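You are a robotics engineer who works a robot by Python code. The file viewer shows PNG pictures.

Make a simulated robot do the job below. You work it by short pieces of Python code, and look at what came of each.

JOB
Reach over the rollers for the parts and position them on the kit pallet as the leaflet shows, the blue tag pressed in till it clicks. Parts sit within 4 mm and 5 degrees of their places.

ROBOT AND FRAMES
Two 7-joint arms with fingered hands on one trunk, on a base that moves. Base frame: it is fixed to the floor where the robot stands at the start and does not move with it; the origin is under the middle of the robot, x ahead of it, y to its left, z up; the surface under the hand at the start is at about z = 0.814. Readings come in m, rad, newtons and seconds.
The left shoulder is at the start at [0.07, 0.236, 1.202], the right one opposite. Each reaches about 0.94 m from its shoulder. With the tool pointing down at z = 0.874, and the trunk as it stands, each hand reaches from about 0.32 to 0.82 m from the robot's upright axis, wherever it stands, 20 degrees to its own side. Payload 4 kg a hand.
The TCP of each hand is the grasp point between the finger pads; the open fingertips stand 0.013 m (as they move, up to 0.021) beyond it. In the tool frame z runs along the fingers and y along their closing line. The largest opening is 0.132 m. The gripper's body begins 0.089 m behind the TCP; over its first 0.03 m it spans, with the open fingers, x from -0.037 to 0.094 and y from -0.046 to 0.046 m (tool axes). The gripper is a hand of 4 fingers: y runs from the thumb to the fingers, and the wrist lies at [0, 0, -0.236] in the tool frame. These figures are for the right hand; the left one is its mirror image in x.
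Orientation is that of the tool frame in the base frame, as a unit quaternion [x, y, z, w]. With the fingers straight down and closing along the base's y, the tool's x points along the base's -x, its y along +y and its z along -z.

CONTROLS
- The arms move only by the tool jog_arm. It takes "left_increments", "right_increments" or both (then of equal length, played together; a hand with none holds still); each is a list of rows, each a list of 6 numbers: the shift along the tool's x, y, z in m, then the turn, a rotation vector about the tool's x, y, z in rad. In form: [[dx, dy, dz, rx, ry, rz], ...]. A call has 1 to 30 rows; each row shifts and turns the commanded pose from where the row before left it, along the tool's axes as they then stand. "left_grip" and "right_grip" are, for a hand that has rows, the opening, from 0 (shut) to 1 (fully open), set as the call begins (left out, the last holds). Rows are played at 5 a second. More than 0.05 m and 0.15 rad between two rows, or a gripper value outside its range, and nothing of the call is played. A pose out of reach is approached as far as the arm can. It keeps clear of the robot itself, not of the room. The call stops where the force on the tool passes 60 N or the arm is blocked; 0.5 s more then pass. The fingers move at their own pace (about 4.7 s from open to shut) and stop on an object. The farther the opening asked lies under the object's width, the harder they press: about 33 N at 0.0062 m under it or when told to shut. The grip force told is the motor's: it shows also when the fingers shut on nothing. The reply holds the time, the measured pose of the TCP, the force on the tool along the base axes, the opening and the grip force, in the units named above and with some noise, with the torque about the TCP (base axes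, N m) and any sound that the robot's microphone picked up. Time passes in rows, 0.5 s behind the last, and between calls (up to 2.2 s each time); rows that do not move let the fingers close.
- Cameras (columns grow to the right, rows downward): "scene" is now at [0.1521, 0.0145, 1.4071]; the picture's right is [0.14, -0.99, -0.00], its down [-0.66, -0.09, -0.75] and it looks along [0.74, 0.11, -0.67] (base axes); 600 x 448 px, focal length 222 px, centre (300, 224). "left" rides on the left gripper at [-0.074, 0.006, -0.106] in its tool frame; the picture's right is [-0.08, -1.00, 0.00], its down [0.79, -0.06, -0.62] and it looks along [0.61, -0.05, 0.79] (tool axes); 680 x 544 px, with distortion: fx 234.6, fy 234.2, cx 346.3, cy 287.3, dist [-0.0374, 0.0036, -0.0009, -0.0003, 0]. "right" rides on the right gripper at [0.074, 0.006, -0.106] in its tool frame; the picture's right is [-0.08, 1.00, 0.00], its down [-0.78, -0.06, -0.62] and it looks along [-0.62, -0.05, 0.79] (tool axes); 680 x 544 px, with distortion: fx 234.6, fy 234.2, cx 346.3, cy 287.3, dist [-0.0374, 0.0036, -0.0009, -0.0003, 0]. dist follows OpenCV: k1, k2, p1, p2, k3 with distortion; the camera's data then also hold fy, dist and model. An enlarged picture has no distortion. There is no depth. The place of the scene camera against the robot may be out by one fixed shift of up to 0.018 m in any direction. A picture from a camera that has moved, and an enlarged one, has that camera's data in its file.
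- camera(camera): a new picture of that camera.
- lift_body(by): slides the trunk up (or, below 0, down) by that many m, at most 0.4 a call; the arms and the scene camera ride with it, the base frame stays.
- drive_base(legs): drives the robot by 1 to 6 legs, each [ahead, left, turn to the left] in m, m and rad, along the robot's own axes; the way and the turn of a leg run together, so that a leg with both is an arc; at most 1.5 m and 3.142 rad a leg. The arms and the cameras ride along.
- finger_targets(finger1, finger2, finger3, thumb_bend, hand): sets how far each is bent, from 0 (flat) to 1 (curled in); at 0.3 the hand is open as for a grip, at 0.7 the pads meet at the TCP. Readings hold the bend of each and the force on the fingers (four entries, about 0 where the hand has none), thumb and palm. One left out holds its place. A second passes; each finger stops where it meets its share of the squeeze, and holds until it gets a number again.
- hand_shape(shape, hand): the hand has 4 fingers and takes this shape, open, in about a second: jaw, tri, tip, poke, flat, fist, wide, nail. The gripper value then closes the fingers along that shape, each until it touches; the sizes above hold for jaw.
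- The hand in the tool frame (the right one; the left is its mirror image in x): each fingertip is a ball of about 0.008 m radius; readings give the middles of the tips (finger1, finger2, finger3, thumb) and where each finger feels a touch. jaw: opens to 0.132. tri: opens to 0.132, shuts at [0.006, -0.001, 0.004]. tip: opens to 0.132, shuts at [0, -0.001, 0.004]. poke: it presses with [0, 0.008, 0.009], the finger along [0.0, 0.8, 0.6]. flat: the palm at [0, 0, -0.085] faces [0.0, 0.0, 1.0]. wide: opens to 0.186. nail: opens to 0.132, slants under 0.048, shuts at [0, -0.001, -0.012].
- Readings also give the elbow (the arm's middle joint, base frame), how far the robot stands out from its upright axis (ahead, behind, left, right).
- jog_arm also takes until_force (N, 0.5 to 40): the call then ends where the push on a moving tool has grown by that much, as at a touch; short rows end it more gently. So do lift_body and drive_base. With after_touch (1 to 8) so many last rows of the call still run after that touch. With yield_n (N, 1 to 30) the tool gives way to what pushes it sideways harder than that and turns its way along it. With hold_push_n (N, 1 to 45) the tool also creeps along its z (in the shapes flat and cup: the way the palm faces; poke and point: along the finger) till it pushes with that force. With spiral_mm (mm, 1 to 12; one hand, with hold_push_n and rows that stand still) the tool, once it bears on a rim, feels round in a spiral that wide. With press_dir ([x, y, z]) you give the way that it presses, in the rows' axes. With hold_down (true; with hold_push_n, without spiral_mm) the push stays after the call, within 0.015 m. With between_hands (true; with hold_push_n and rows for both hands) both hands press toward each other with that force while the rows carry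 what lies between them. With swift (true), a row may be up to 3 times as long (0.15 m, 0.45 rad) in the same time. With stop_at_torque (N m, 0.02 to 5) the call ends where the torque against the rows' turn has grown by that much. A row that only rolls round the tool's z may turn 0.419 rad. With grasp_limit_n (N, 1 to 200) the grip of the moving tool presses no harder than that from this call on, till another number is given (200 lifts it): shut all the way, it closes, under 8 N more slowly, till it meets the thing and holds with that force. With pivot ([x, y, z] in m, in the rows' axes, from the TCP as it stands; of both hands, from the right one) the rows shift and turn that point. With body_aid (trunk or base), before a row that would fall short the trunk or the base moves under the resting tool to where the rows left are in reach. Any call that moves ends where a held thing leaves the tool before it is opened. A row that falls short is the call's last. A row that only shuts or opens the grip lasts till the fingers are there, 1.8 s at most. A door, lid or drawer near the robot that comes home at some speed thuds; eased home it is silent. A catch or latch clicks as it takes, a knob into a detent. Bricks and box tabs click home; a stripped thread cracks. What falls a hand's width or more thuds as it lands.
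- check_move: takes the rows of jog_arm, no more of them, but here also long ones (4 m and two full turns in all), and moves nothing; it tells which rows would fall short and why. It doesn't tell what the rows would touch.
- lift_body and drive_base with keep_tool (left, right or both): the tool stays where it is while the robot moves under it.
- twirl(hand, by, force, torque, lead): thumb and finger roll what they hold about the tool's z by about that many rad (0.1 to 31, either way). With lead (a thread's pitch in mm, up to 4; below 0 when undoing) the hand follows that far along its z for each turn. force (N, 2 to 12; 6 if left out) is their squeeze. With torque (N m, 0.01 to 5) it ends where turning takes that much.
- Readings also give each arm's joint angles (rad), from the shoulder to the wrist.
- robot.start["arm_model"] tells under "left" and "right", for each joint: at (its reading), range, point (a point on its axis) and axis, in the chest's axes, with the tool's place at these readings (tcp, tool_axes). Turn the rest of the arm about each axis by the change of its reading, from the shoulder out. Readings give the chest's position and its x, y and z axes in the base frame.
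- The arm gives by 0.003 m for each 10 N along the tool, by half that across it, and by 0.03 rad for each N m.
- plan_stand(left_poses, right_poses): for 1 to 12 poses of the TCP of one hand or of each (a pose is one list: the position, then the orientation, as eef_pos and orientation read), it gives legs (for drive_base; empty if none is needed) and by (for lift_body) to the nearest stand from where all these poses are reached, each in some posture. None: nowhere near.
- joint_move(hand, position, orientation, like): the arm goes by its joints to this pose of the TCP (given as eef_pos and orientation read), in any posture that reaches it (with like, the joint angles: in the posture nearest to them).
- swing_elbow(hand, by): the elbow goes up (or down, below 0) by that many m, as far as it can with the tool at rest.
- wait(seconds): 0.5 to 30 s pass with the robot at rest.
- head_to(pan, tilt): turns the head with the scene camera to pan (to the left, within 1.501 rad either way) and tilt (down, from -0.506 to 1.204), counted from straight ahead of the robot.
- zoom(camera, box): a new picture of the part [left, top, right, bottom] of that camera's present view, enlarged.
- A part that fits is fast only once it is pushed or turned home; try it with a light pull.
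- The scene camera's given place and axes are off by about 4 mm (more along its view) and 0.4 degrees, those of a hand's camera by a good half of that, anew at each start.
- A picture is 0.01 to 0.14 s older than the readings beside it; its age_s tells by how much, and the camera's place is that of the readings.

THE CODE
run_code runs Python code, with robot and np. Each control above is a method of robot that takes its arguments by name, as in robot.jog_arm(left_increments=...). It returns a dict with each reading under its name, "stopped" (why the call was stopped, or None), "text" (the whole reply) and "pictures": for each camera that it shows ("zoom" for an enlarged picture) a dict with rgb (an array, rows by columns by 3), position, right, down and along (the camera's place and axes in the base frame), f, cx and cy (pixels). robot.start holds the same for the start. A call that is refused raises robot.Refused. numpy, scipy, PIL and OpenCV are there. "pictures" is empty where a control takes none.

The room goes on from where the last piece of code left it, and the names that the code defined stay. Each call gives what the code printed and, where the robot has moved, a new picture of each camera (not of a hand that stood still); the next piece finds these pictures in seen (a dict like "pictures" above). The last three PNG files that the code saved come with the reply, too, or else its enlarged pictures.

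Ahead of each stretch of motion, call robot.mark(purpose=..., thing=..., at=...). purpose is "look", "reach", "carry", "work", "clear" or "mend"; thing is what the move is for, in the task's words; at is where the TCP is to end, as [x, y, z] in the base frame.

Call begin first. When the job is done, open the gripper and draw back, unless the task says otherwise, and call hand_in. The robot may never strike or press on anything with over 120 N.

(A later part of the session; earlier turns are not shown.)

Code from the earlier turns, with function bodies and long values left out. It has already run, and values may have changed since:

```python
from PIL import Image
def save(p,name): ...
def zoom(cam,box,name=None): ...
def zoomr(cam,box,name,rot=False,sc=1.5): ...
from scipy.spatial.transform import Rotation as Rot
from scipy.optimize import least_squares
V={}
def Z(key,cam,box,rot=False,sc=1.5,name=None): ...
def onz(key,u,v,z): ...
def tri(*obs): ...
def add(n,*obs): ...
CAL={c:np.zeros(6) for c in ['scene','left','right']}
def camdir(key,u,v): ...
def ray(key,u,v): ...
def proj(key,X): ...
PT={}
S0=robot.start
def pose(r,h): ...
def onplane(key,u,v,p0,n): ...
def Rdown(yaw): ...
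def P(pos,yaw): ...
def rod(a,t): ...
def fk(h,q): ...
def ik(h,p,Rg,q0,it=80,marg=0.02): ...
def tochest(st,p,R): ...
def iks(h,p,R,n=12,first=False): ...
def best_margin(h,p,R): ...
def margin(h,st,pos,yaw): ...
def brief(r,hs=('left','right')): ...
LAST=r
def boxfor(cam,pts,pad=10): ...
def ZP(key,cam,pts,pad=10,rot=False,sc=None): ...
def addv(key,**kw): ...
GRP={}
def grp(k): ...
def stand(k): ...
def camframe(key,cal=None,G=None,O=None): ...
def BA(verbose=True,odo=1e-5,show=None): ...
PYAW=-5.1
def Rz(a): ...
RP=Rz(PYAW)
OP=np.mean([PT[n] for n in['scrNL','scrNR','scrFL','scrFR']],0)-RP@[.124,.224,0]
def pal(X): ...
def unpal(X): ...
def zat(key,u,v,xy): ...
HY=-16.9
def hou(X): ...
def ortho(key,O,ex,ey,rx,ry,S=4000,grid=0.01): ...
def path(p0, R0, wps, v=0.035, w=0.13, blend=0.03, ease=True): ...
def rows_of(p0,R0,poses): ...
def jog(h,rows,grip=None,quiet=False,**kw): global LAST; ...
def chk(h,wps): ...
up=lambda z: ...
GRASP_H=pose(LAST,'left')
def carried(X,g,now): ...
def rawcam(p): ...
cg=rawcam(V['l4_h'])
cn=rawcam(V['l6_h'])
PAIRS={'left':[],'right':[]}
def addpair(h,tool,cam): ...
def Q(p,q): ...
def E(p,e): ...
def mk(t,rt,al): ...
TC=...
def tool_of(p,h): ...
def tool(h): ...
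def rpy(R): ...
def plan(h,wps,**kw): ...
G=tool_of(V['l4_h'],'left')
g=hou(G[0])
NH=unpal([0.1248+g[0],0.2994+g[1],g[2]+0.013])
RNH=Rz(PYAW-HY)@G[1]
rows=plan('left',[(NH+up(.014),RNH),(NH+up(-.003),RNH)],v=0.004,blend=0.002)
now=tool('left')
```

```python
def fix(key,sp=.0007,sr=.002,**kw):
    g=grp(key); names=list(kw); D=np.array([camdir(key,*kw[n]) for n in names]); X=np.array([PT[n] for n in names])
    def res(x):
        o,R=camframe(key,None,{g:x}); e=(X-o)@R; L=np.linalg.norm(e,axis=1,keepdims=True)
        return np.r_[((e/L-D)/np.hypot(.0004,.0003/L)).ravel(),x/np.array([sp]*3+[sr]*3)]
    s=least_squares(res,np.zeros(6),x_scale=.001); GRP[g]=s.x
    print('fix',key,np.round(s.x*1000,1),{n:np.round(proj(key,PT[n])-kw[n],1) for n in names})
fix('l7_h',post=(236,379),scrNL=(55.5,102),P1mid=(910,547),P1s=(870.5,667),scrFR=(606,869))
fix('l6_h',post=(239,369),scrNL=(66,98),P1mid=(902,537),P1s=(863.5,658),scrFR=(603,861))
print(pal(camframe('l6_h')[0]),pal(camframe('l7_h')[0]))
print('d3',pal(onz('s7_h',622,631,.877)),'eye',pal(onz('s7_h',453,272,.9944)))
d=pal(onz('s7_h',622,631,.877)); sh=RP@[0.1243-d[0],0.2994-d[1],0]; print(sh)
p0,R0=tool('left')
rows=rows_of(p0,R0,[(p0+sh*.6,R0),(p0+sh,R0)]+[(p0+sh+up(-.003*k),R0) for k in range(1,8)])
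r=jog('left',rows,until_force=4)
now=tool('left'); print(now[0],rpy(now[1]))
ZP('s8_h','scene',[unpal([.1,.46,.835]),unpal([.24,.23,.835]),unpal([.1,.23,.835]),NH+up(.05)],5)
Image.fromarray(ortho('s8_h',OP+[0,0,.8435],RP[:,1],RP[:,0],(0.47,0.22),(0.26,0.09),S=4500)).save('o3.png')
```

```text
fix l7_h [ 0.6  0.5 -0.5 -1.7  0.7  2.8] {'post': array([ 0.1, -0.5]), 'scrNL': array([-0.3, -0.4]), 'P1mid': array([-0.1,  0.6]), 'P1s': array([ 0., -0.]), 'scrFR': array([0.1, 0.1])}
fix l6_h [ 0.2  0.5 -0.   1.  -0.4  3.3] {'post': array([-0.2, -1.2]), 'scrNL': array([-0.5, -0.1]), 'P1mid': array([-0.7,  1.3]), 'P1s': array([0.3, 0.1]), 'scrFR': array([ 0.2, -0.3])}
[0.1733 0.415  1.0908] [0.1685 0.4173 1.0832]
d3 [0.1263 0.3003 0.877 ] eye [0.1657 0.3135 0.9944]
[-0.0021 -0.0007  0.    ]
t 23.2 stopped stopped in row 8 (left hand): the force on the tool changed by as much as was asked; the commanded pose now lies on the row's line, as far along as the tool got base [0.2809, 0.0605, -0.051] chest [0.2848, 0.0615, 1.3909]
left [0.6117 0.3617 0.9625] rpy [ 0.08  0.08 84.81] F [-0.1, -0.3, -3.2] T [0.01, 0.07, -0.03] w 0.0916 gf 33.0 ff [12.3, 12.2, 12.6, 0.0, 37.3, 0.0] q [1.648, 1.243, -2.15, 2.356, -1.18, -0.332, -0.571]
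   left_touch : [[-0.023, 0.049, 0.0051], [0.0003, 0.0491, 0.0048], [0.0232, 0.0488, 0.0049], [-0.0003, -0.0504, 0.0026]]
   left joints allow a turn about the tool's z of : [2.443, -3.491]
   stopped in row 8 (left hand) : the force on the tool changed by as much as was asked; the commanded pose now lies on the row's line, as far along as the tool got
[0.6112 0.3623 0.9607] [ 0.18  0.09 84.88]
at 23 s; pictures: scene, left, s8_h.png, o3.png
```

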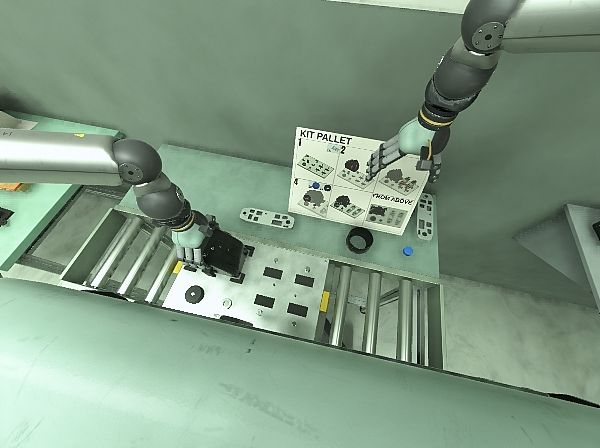

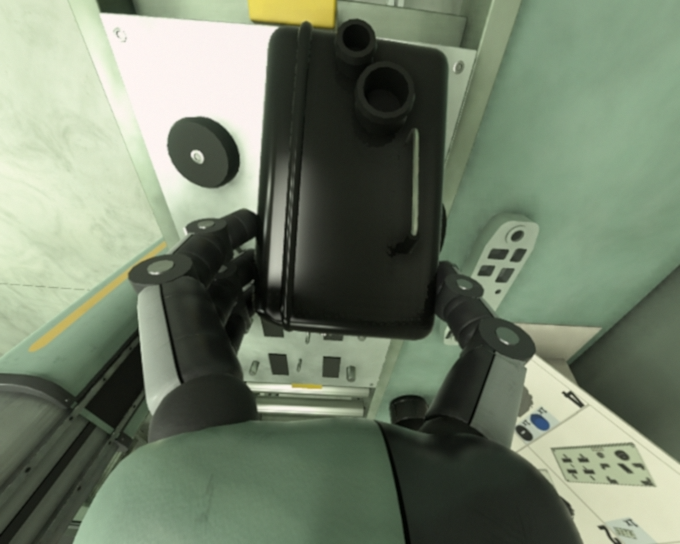

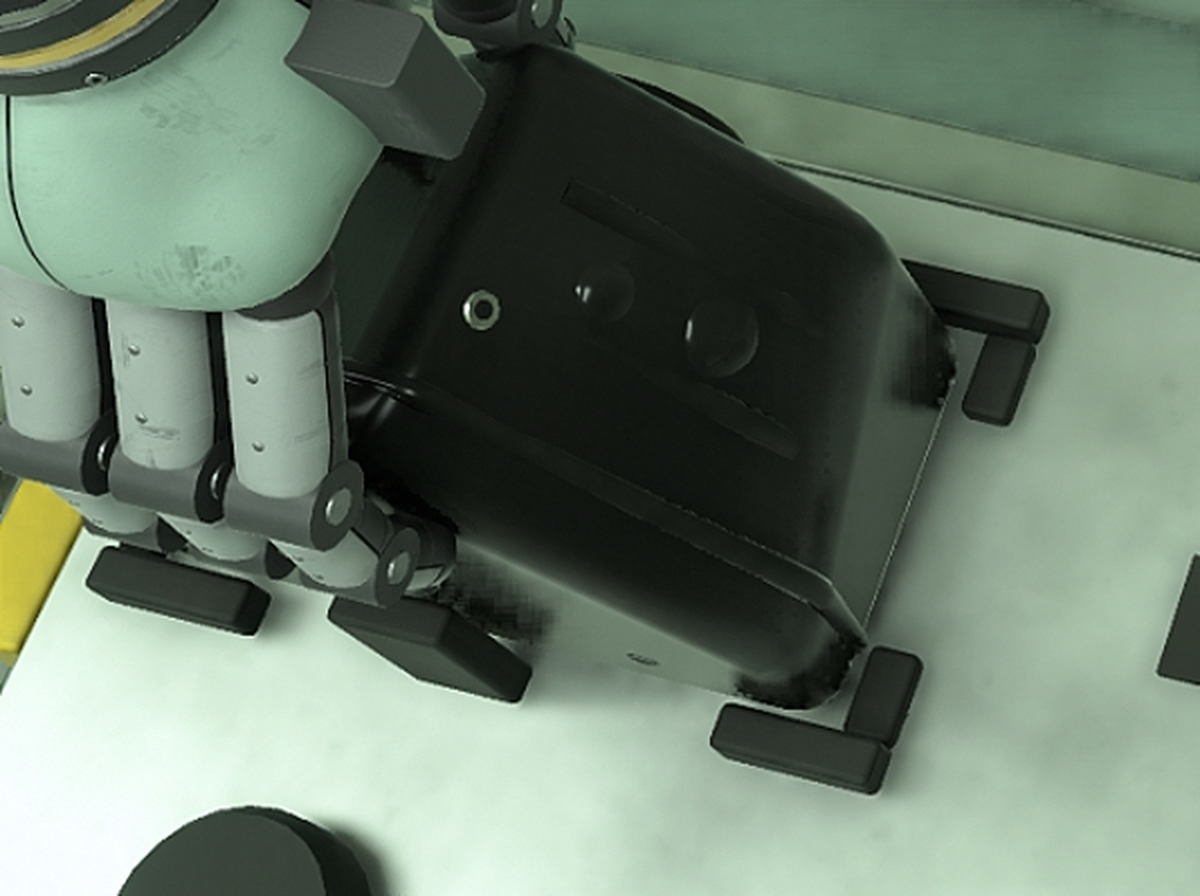

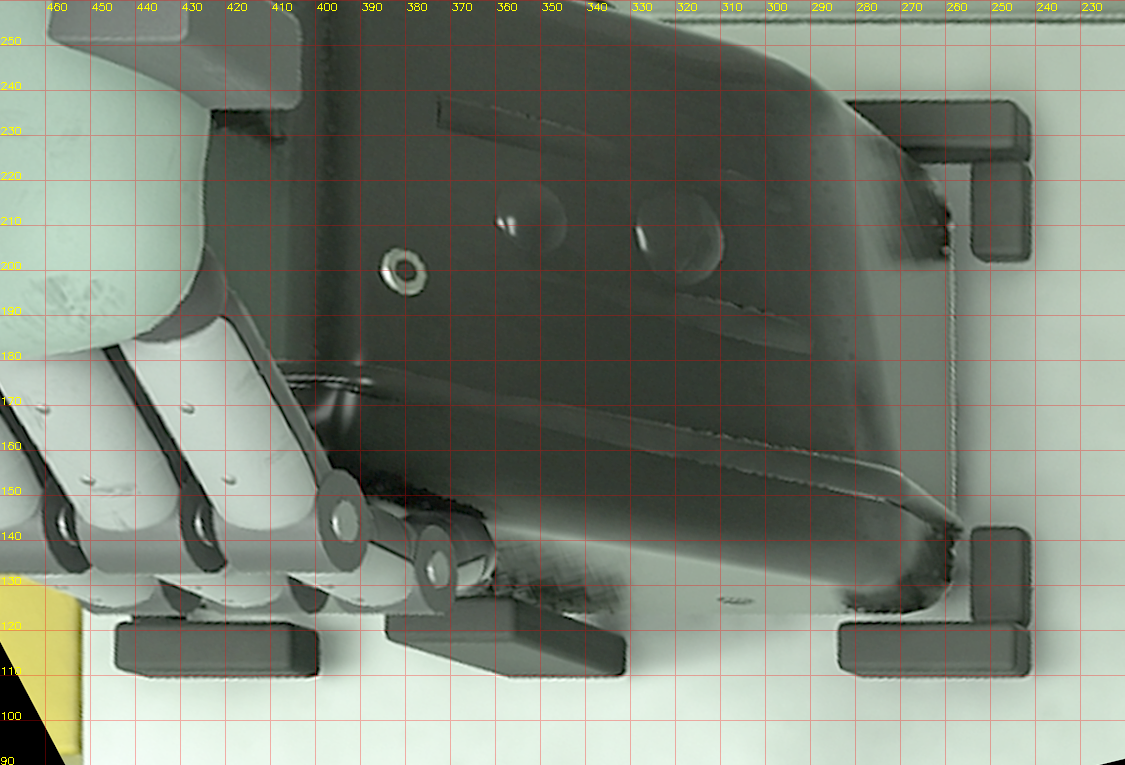

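```python
c=np.mean([PT['P1c%d'%i] for i in (1,2,3,4)],0); d=PT['P1c1']+PT['P1c3']-PT['P1c2']-PT['P1c4']
P1YAW=np.degrees(np.arctan2(-d[0],d[1])); G1=np.array([c[0],c[1],0.8375]); print(G1,P1YAW)
p0,R0=tool('left')
robot.mark(purpose='clear',thing='black housing',at=[float(x) for x in p0+up(.06)])
r=jog('left',[[0,0,.0008,0,0,0]]+[[0]*6]*4,grip=0.92)
assert r['left_gripper_width']>0.112
r=jog('left',plan('left',[(p0+up(.06),R0)],v=0.025,blend=0.012))
ZP('s9_h','scene',[unpal([.1,.46,.835]),unpal([.24,.23,.835]),unpal([.1,.23,.835]),NH+up(.05)],5,)
robot.mark(purpose='reach',thing='first grey plate',at=[float(x) for x in G1])
R1=Rdown(P1YAW+90)
r=jog('left',plan('left',[([.765,.265,1.015],R1),(G1+up(.10),R1),(G1+up(.04),R1)],v=0.035,blend=0.03),grip=0.60)
print(r['left_fingertips'])
ZP('s10_h','scene',[unpal([.1,.46,.835]),unpal([.24,.23,.835]),unpal([.1,.23,.835]),NH+up(.05)],5)
Z('l10_p','left',[200,0,500,400],sc=1.7)
```

```text
[0.7858 0.2449 0.8375] -3.981719870155642
t 25.6 stopped None base [0.2809, 0.0605, -0.051] chest [0.2844, 0.0614, 1.3909]
left [0.611  0.3619 0.9608] rpy [ 0.    0.   84.89] F [-0.4, 0.8, -0.9] T [-0.02, 0.0, -0.01] w 0.1196 gf 0.1 ff [0.0, 0.1, 0.0, 0.1, 0.0, 0.0] q [1.644, 1.244, -2.152, 2.356, -1.176, -0.339, -0.574]
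   left_mean force : [-0.21, -0.19, -0.11]
   right_mean force : [-0.12, 0.16, -0.24]
   left joints allow a turn about the tool's z of : [2.443, -3.491]
t 26.8 stopped None base [0.2809, 0.0605, -0.051] chest [0.2844, 0.0613, 1.3909]
left [0.6114 0.3625 1.0233] rpy [ 0.08  0.08 84.89] F [-0.3, 1.2, -0.3] T [-0.03, 0.0, 0.03] w 0.1196 gf 0.0 ff [0.1, 0.0, 0.0, 0.0, 0.1, 0.0] q [1.784, 1.3, -2.046, 2.47, -1.354, -0.176, -0.475]
   left joints allow a turn about the tool's z of : [2.443, -3.491]
t 30.0 stopped None base [0.2809, 0.0605, -0.051] chest [0.2849, 0.0608, 1.3918]
left [0.7848 0.2448 0.8767] rpy [-0.24 -0.09 85.87] F [1.0, -0.4, 0.4] T [0.01, 0.02, -0.02] w 0.0784 gf 0.0 ff [0.0, 0.1, 0.0, 0.0, 0.0, 0.0] q [1.457, 0.614, -2.066, 1.656, -1.016, -0.145, -0.565]
   left joints allow a turn about the tool's z of : [2.618, -3.665]
[[-0.0222, 0.0477, 0.0048], [-0.0004, 0.047, 0.0047], [0.0226, 0.0474, 0.0047], [-0.0001, -0.0484, 0.0043]]
at 30 s; pictures: scene, left, s9_h.png, s10_h.png, l10_p.png
```

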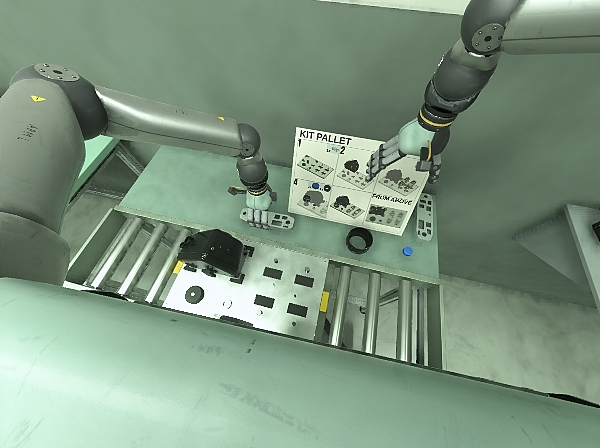

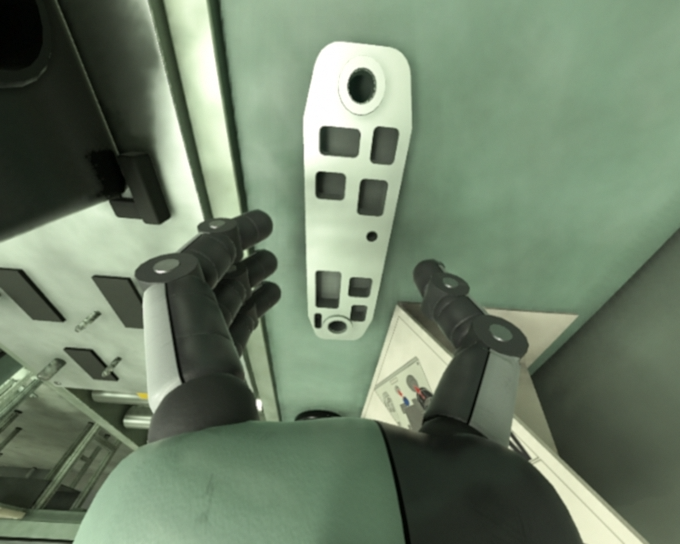

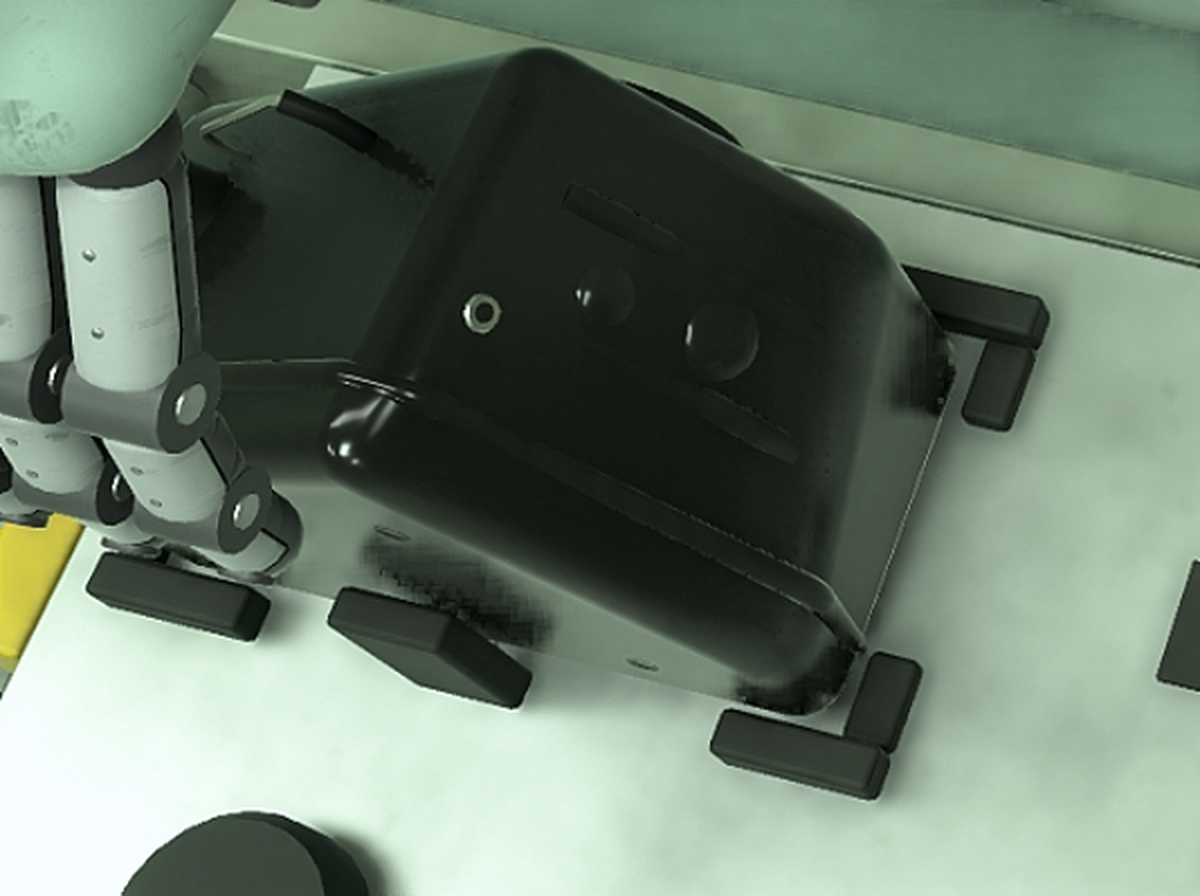

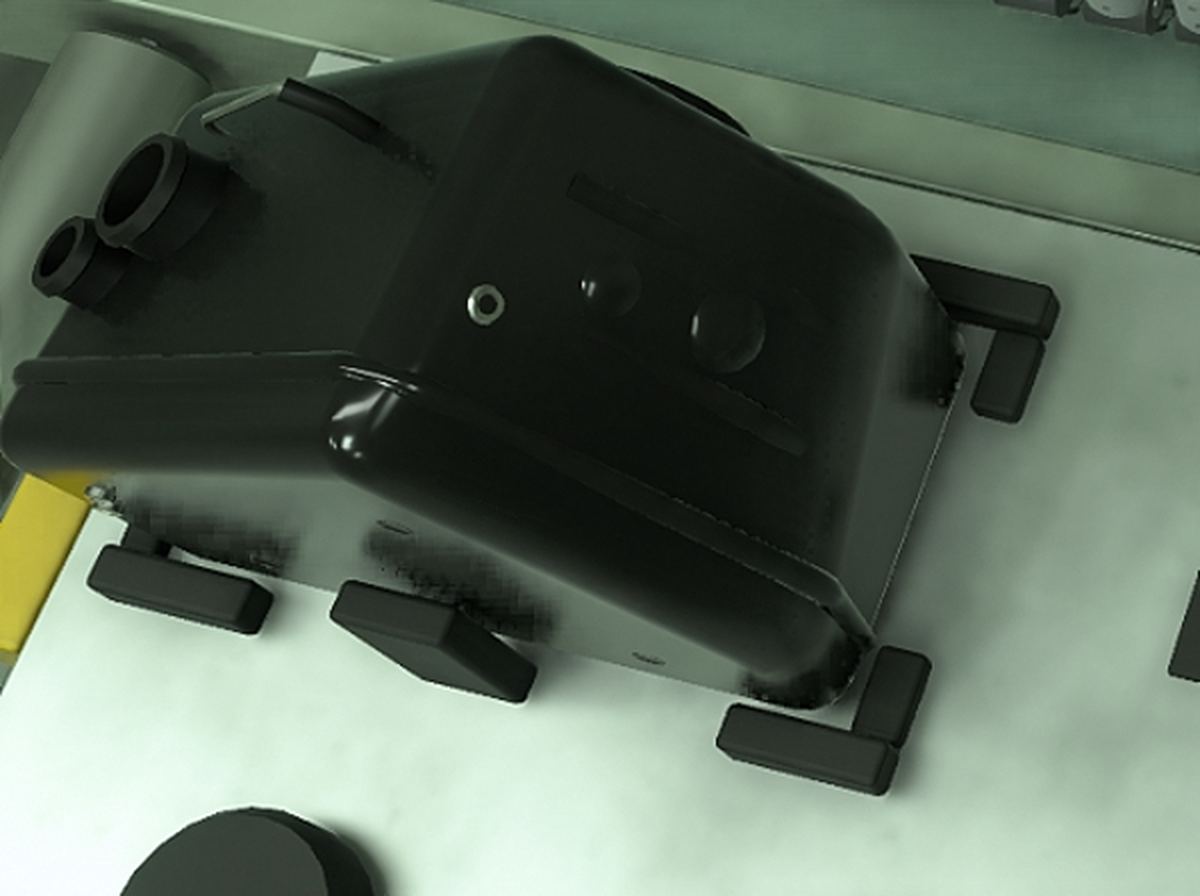

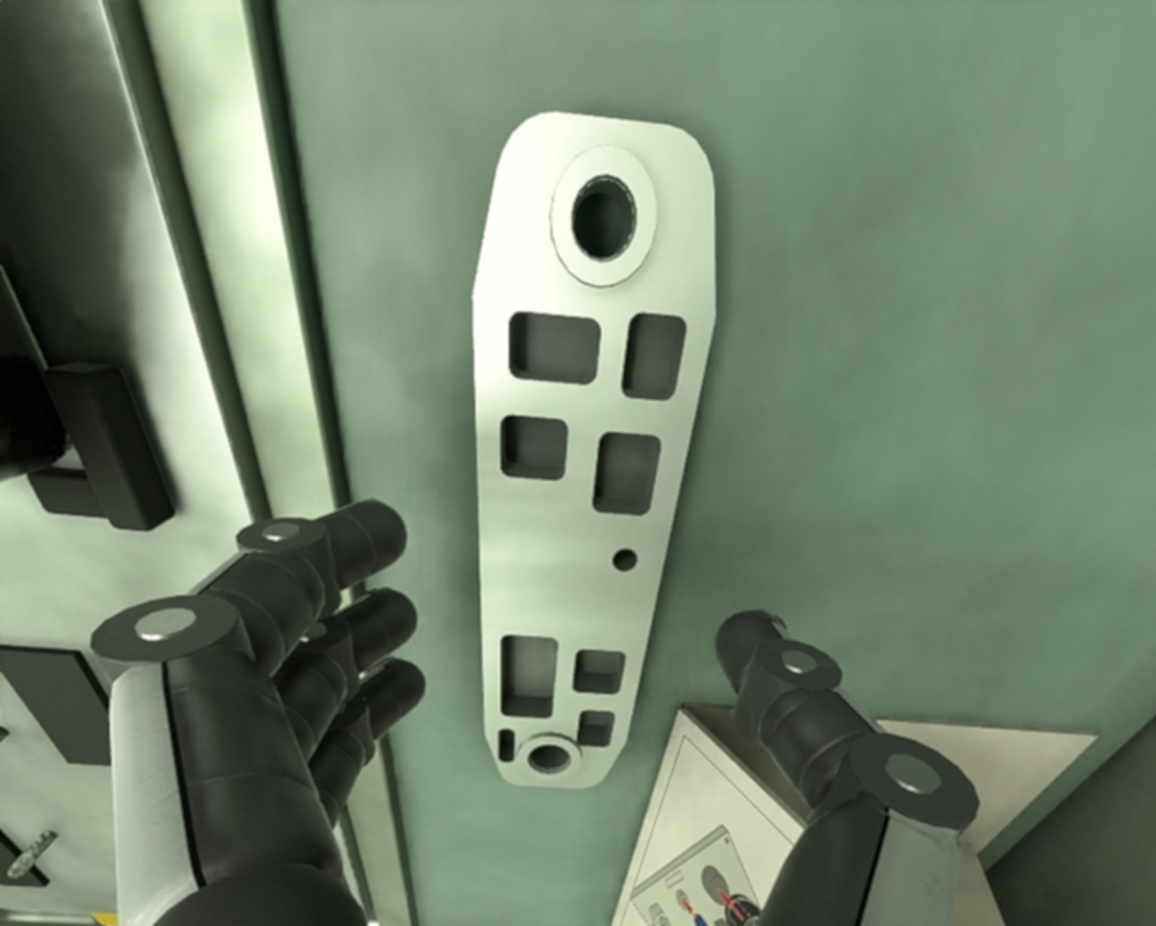

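```python
print('housing',pal(onz('s10_h',486,304,.9665+.014)),pal(onz('s10_h',394,527,.9289+.014)),pal(onz('s10_h',649,658,.8491+.014)),pal(onz('s10_h',264,565,.8491+.014)))
fix('l10_p',P1mid=(604,218),P1s=(624.5,560),P1big=(549,756),lfBL=(681,708),lfBLi=(686,737),P1c3=(472,294),P1c1=(716,317))
def truetool(key):
    h=V[key]['cam']; o,R=camframe(key); c=CAL[h]
    U,_,Vt=np.linalg.svd(R); R=U@Vt
    R0=R@Rot.from_rotvec(c[3:]).as_matrix().T; o=o-R0@c[:3]; Rt=R0@TC[h][1].T
    return o-Rt@TC[h][0],Rt
p0,R0=truetool('l10_p'); print(p0,rpy(R0),tool('left')[0],rpy(tool('left')[1]))
assert np.linalg.norm(p0-G1-up(.04))<.004
r=jog('left',rows_of(p0,R0,path(p0,R0,[(G1,R1)],v=0.015,blend=0.01)))
assert r['stopped'] is None and max(map(abs,r['left_ft_force']))<4
r=jog('left',[[0]*6]*2,grip=0.0)
Z('l11_p','left',[200,0,500,420],sc=1.7)
ZP('s11_p','scene',[PT['P1mid']+[0,.03,0],PT['P1big']+[0,-.03,0],G1+up(.05)],5)
```

```text
housing [0.1637 0.312  0.9805] [0.1236 0.3292 0.9429] [0.1236 0.2989 0.8631] [0.1227 0.3946 0.8631]
fix l10_p [ 0.7 -0.2 -0.7 -0.7 -2.9  2. ] {'P1mid': array([ 1.2, -2.3]), 'P1s': array([ 1.1, -1.8]), 'P1big': array([0.9, 2.5]), 'lfBL': array([-1.6,  1.4]), 'lfBLi': array([-1.4, -2.2]), 'P1c3': array([ 1.5, -0.4]), 'P1c1': array([-0.1,  0.9])}
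[0.7852 0.2437 0.8772] [-0.1  -0.09 85.79] [0.7849 0.2433 0.8767] [-0.16 -0.13 85.98]
t 31.3 stopped None base [0.2809, 0.0605, -0.051] chest [0.2848, 0.0608, 1.3918]
left [0.7863 0.2476 0.8381] rpy [-0.08 -0.08 86.35] F [-0.7, -0.6, 0.4] T [0.0, -0.01, 0.0] w 0.0784 gf 0.1 ff [0.0, 0.0, 0.0, 0.0, 0.0, 0.1] q [1.381, 0.579, -2.082, 1.557, -0.951, -0.157, -0.613]
   left joints allow a turn about the tool's z of : [2.618, -3.84]
t 33.3 stopped None base [0.2809, 0.0605, -0.051] chest [0.2851, 0.0607, 1.3918]
left [0.7864 0.2475 0.8377] rpy [ 0.17 -0.16 86.44] F [-1.0, 0.6, 0.0] T [0.0, 0.08, -0.01] w 0.0497 gf 33.3 ff [10.8, 10.0, 10.8, 0.0, 31.5, 0.0] q [1.381, 0.578, -2.082, 1.555, -0.953, -0.154, -0.613]
   left_mean force : [-0.42, -0.05, 0.14]
   left_touch : [[-0.0235, 0.0265, 0.0056], [0.0001, 0.027, 0.0053], [0.0237, 0.0266, 0.005], [-0.0005, -0.0293, 0.0029]]
   right_mean force : [-0.03, 0.18, -0.01]
   left joints allow a turn about the tool's z of : [2.618, -3.84]
at 33 s; pictures: scene, left, l11_p.png, s11_p.png
```

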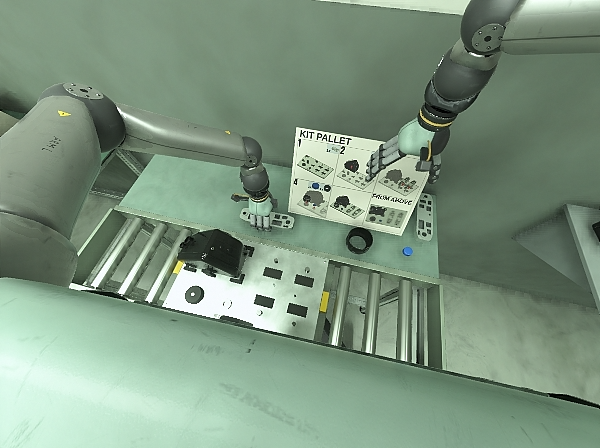

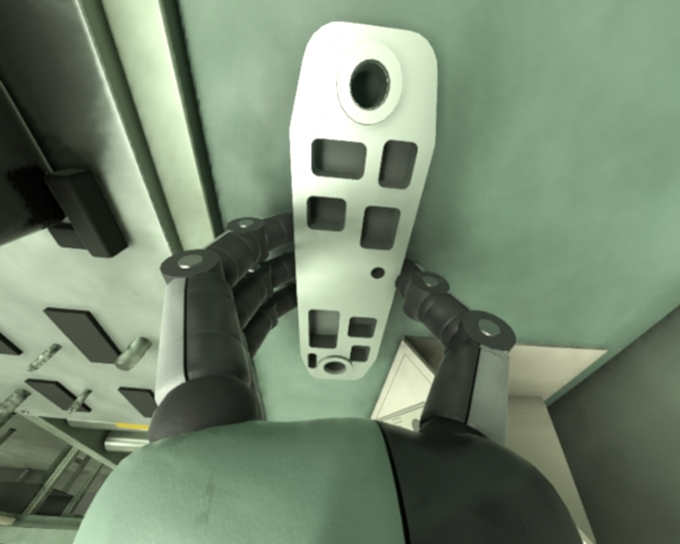

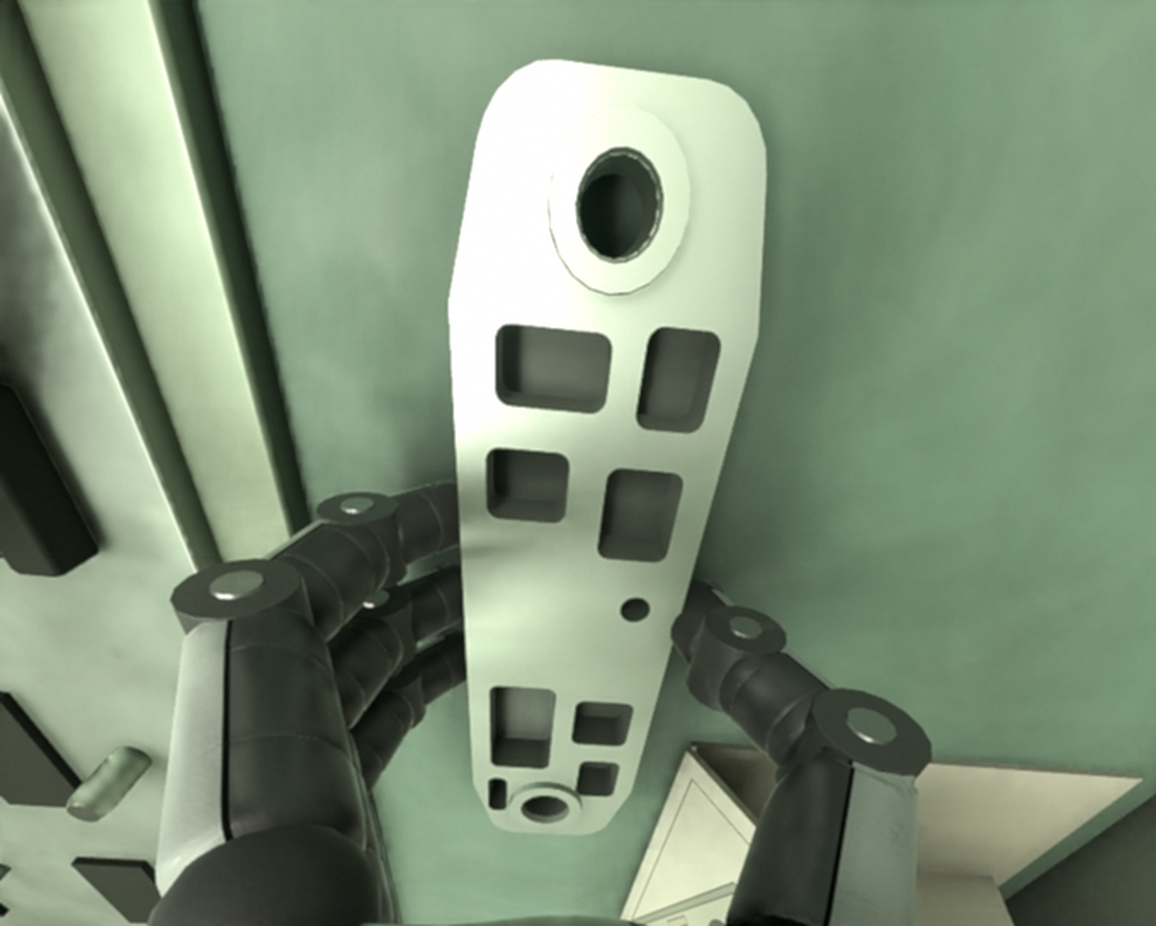

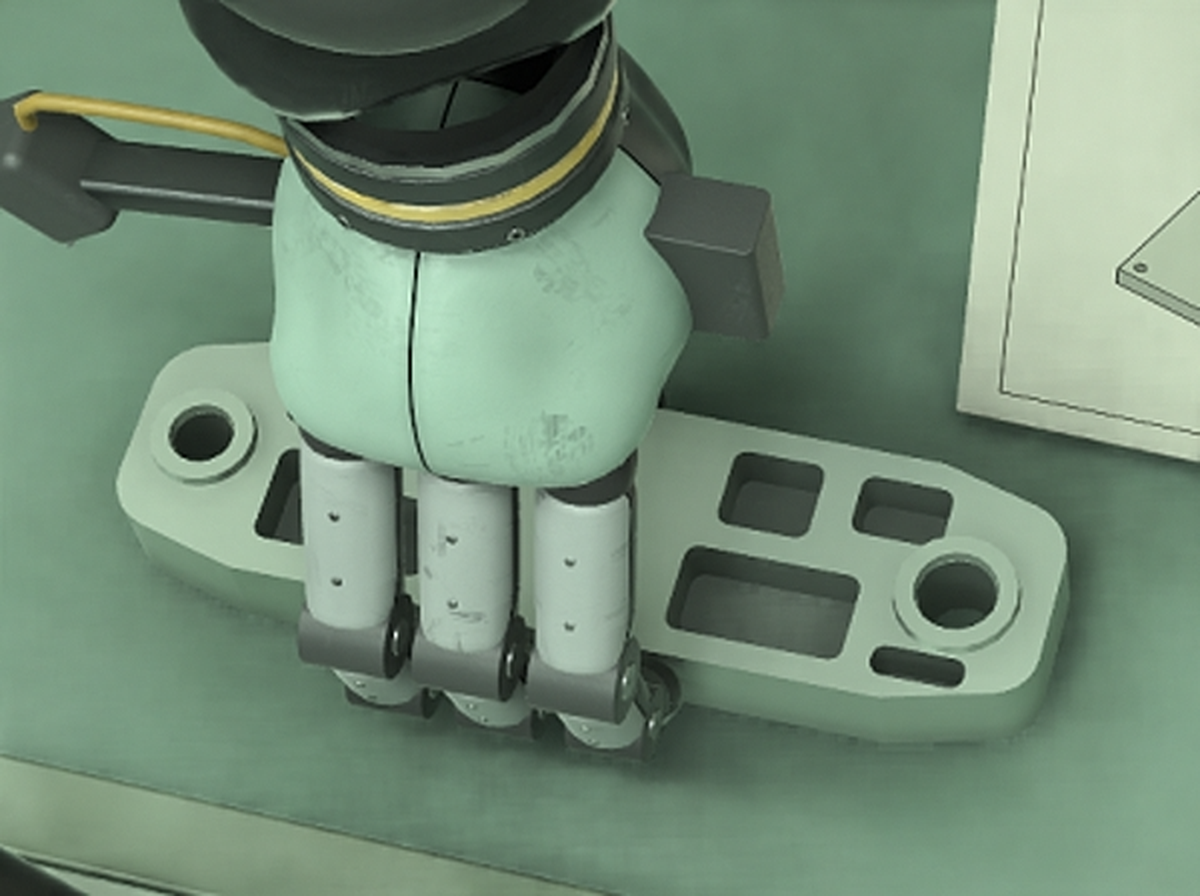

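```python
fix('s11_p',sp=.0003,sr=.0004,lfBL=(957,409),lfBLi=(1001,391))
PT['m']=onz('s11_p',202,432,.844); PT['b']=onz('s11_p',956,593,.844); print(PT['m'],PT['b'],np.linalg.norm(PT['m']-PT['b']))
def rigid2(a0,b0,a1,b1):
    ang=np.degrees(np.arctan2(*(b1-a1)[1::-1])-np.arctan2(*(b0-a0)[1::-1])); Q=Rz(ang); t=(a1+b1)/2-Q@(a0+b0)/2; t[2]=0
    return Q,t,(ang+180)%360-180
Qm,tm,ang=rigid2(PT['P1mid'],PT['P1big'],PT['m'],PT['b']); print(ang)
PT['s']=Qm@PT['P1s']+tm; PT['c3']=Qm@PT['P1c3']+tm; PT['c1']=Qm@PT['P1c1']+tm
fix('l11_p',m=(619.5,206),s=(635,609),b=(545,806),c3=(448,305),c1=(759,335),lfBL=(689,750),Af=(84,808))
G=truetool('l11_p'); print(G[0],rpy(G[1]))
HOLD={n:G[1].T@(PT[n]-G[0]) for n in 'mbs'}; print(HOLD)
Qm,tm,ang=rigid2(PT['m'],PT['b'],PT['Bn'],PT['Bf']); print(ang,Qm@PT['s']+tm,PT['Bs'])
NB=Qm@G[0]+tm+up(.0175); RNB=Qm@G[1]; print(NB,rpy(RNB))
wps=[(G[0]+up(.06),G[1]),(np.array([.745,.125,G[0][2]+.065]),Rz(15)@G[1]),(NB+up(.045)+[.03,0,0],RNB),(NB+up(.026),RNB)]
ps=path(*G,wps,v=0.03,w=0.14,blend=0.02); print(len(ps))
def boxdist(X,lo,hi): return np.linalg.norm(np.maximum(0,np.maximum(np.array(lo)-X,X-np.array(hi))),axis=-1).min()
def leafdist(X):
    X=pal(X); a0=pal(PT['lfBL']); return (((a0[0]-X[:,0])*.866+(X[:,2]-.825)*.5)).min()
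body=np.array([[x,y,z] for x in np.linspace(-.102,.102,9) for y in(-.028,.028) for z in(-.006,.019)]+[[x,y,-.04] for x in(-.035,.035) for y in(-.075,.075)]+[[-.1,y,-.09] for y in(-.02,.03)])
print('housing gap',min(boxdist(pal(p+body@R.T),[.122,.255,.83],[.243,.452,.99]) for p,R in ps),'leaflet gap',min(leafdist(p+body@R.T) for p,R in ps[2:]))
print(robot.check_move(left_increments=rows_of(*G,ps))['text'])
```

```text
fix s11_p [ 0.   0.   0.  -0.1  0.  -0. ] {'lfBL': array([0.6, 0.1]), 'lfBLi': array([-0.4,  0.2])}
[0.7927 0.3297 0.844 ] [0.7786 0.1653 0.844 ] 0.16495713510758916
-0.25258684143074106
fix l11_p [-0.6  0.3  0.4 -1.5 -2.1 -0.1] {'m': array([ 2.1, -1.5]), 's': array([-0.5, -1.3]), 'b': array([-0.9,  1.5]), 'c3': array([ 1.8, -3.8]), 'c1': array([-1.1,  1.1]), 'lfBL': array([-2., -0.]), 'Af': array([2.7, 1. ])}
[0.7863 0.2457 0.8377] [ 0.05 -0.   86.29]
{'m': array([-0.0842, -0.001 , -0.0063]), 'b': array([ 0.0807,  0.0025, -0.0063]), 's': array([-0.0071, -0.0162, -0.0036])}
89.15706174985479 [0.5312 0.0993 0.8413] [0.5311 0.0992 0.8554]
[0.537  0.0825 0.8552] [  0.05  -0.   175.45]
19
housing gap 0.035752697256633395 leaflet gap 0.036058733136088976
every row is in reach
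left fingertips at the last pose, as now bent (base frame): [[0.511, 0.054, 0.877], [0.534, 0.052, 0.877], [0.557, 0.049, 0.877], [0.54, 0.119, 0.879]]
at 33 s; pictures: scene
```

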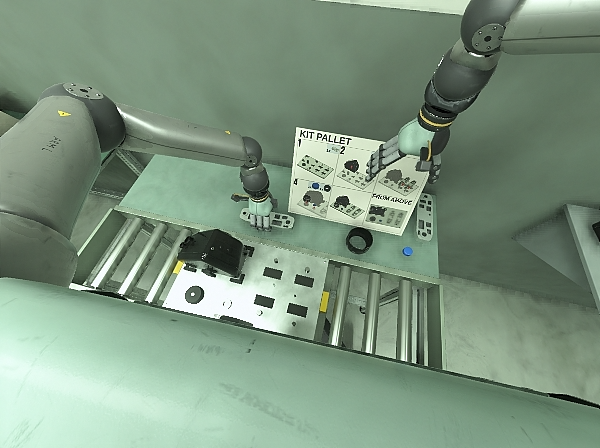

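```python
robot.mark(purpose='carry',thing='first grey plate',at=[float(x) for x in NB])
r=jog('left',rows_of(*G,ps)+[[0]*6])
Z('l12_p','left',[200,0,500,420],sc=1.7)
Z('l12_all','left',[0,0,680,440],sc=1.7)
ZP('s12_p','scene',[PT[n] for n in ['scrNR','scrFR','An','Af','sock']],5)
```

```text
t 38.3 stopped None base [0.2809, 0.0605, -0.051] chest [0.2849, 0.0589, 1.3894]
left [0.5359 0.0835 0.882 ] rpy [ -0.12   0.22 175.18] F [-0.2, 0.6, -1.8] T [-0.02, -0.13, -0.04] w 0.0496 gf 33.2 ff [11.1, 10.2, 11.0, 0.1, 32.2, 0.0] q [1.295, 0.159, -2.063, 2.128, -1.251, -0.517, 1.922]
   left_touch : [[-0.0227, 0.0272, 0.0061], [-0.0002, 0.0278, 0.0049], [0.0227, 0.0269, 0.0054], [-0.0006, -0.0299, 0.0033]]
   left joints allow a turn about the tool's z of : [5.061, -1.047]
at 38 s; pictures: scene, left, l12_p.png, l12_all.png, s12_p.png
```

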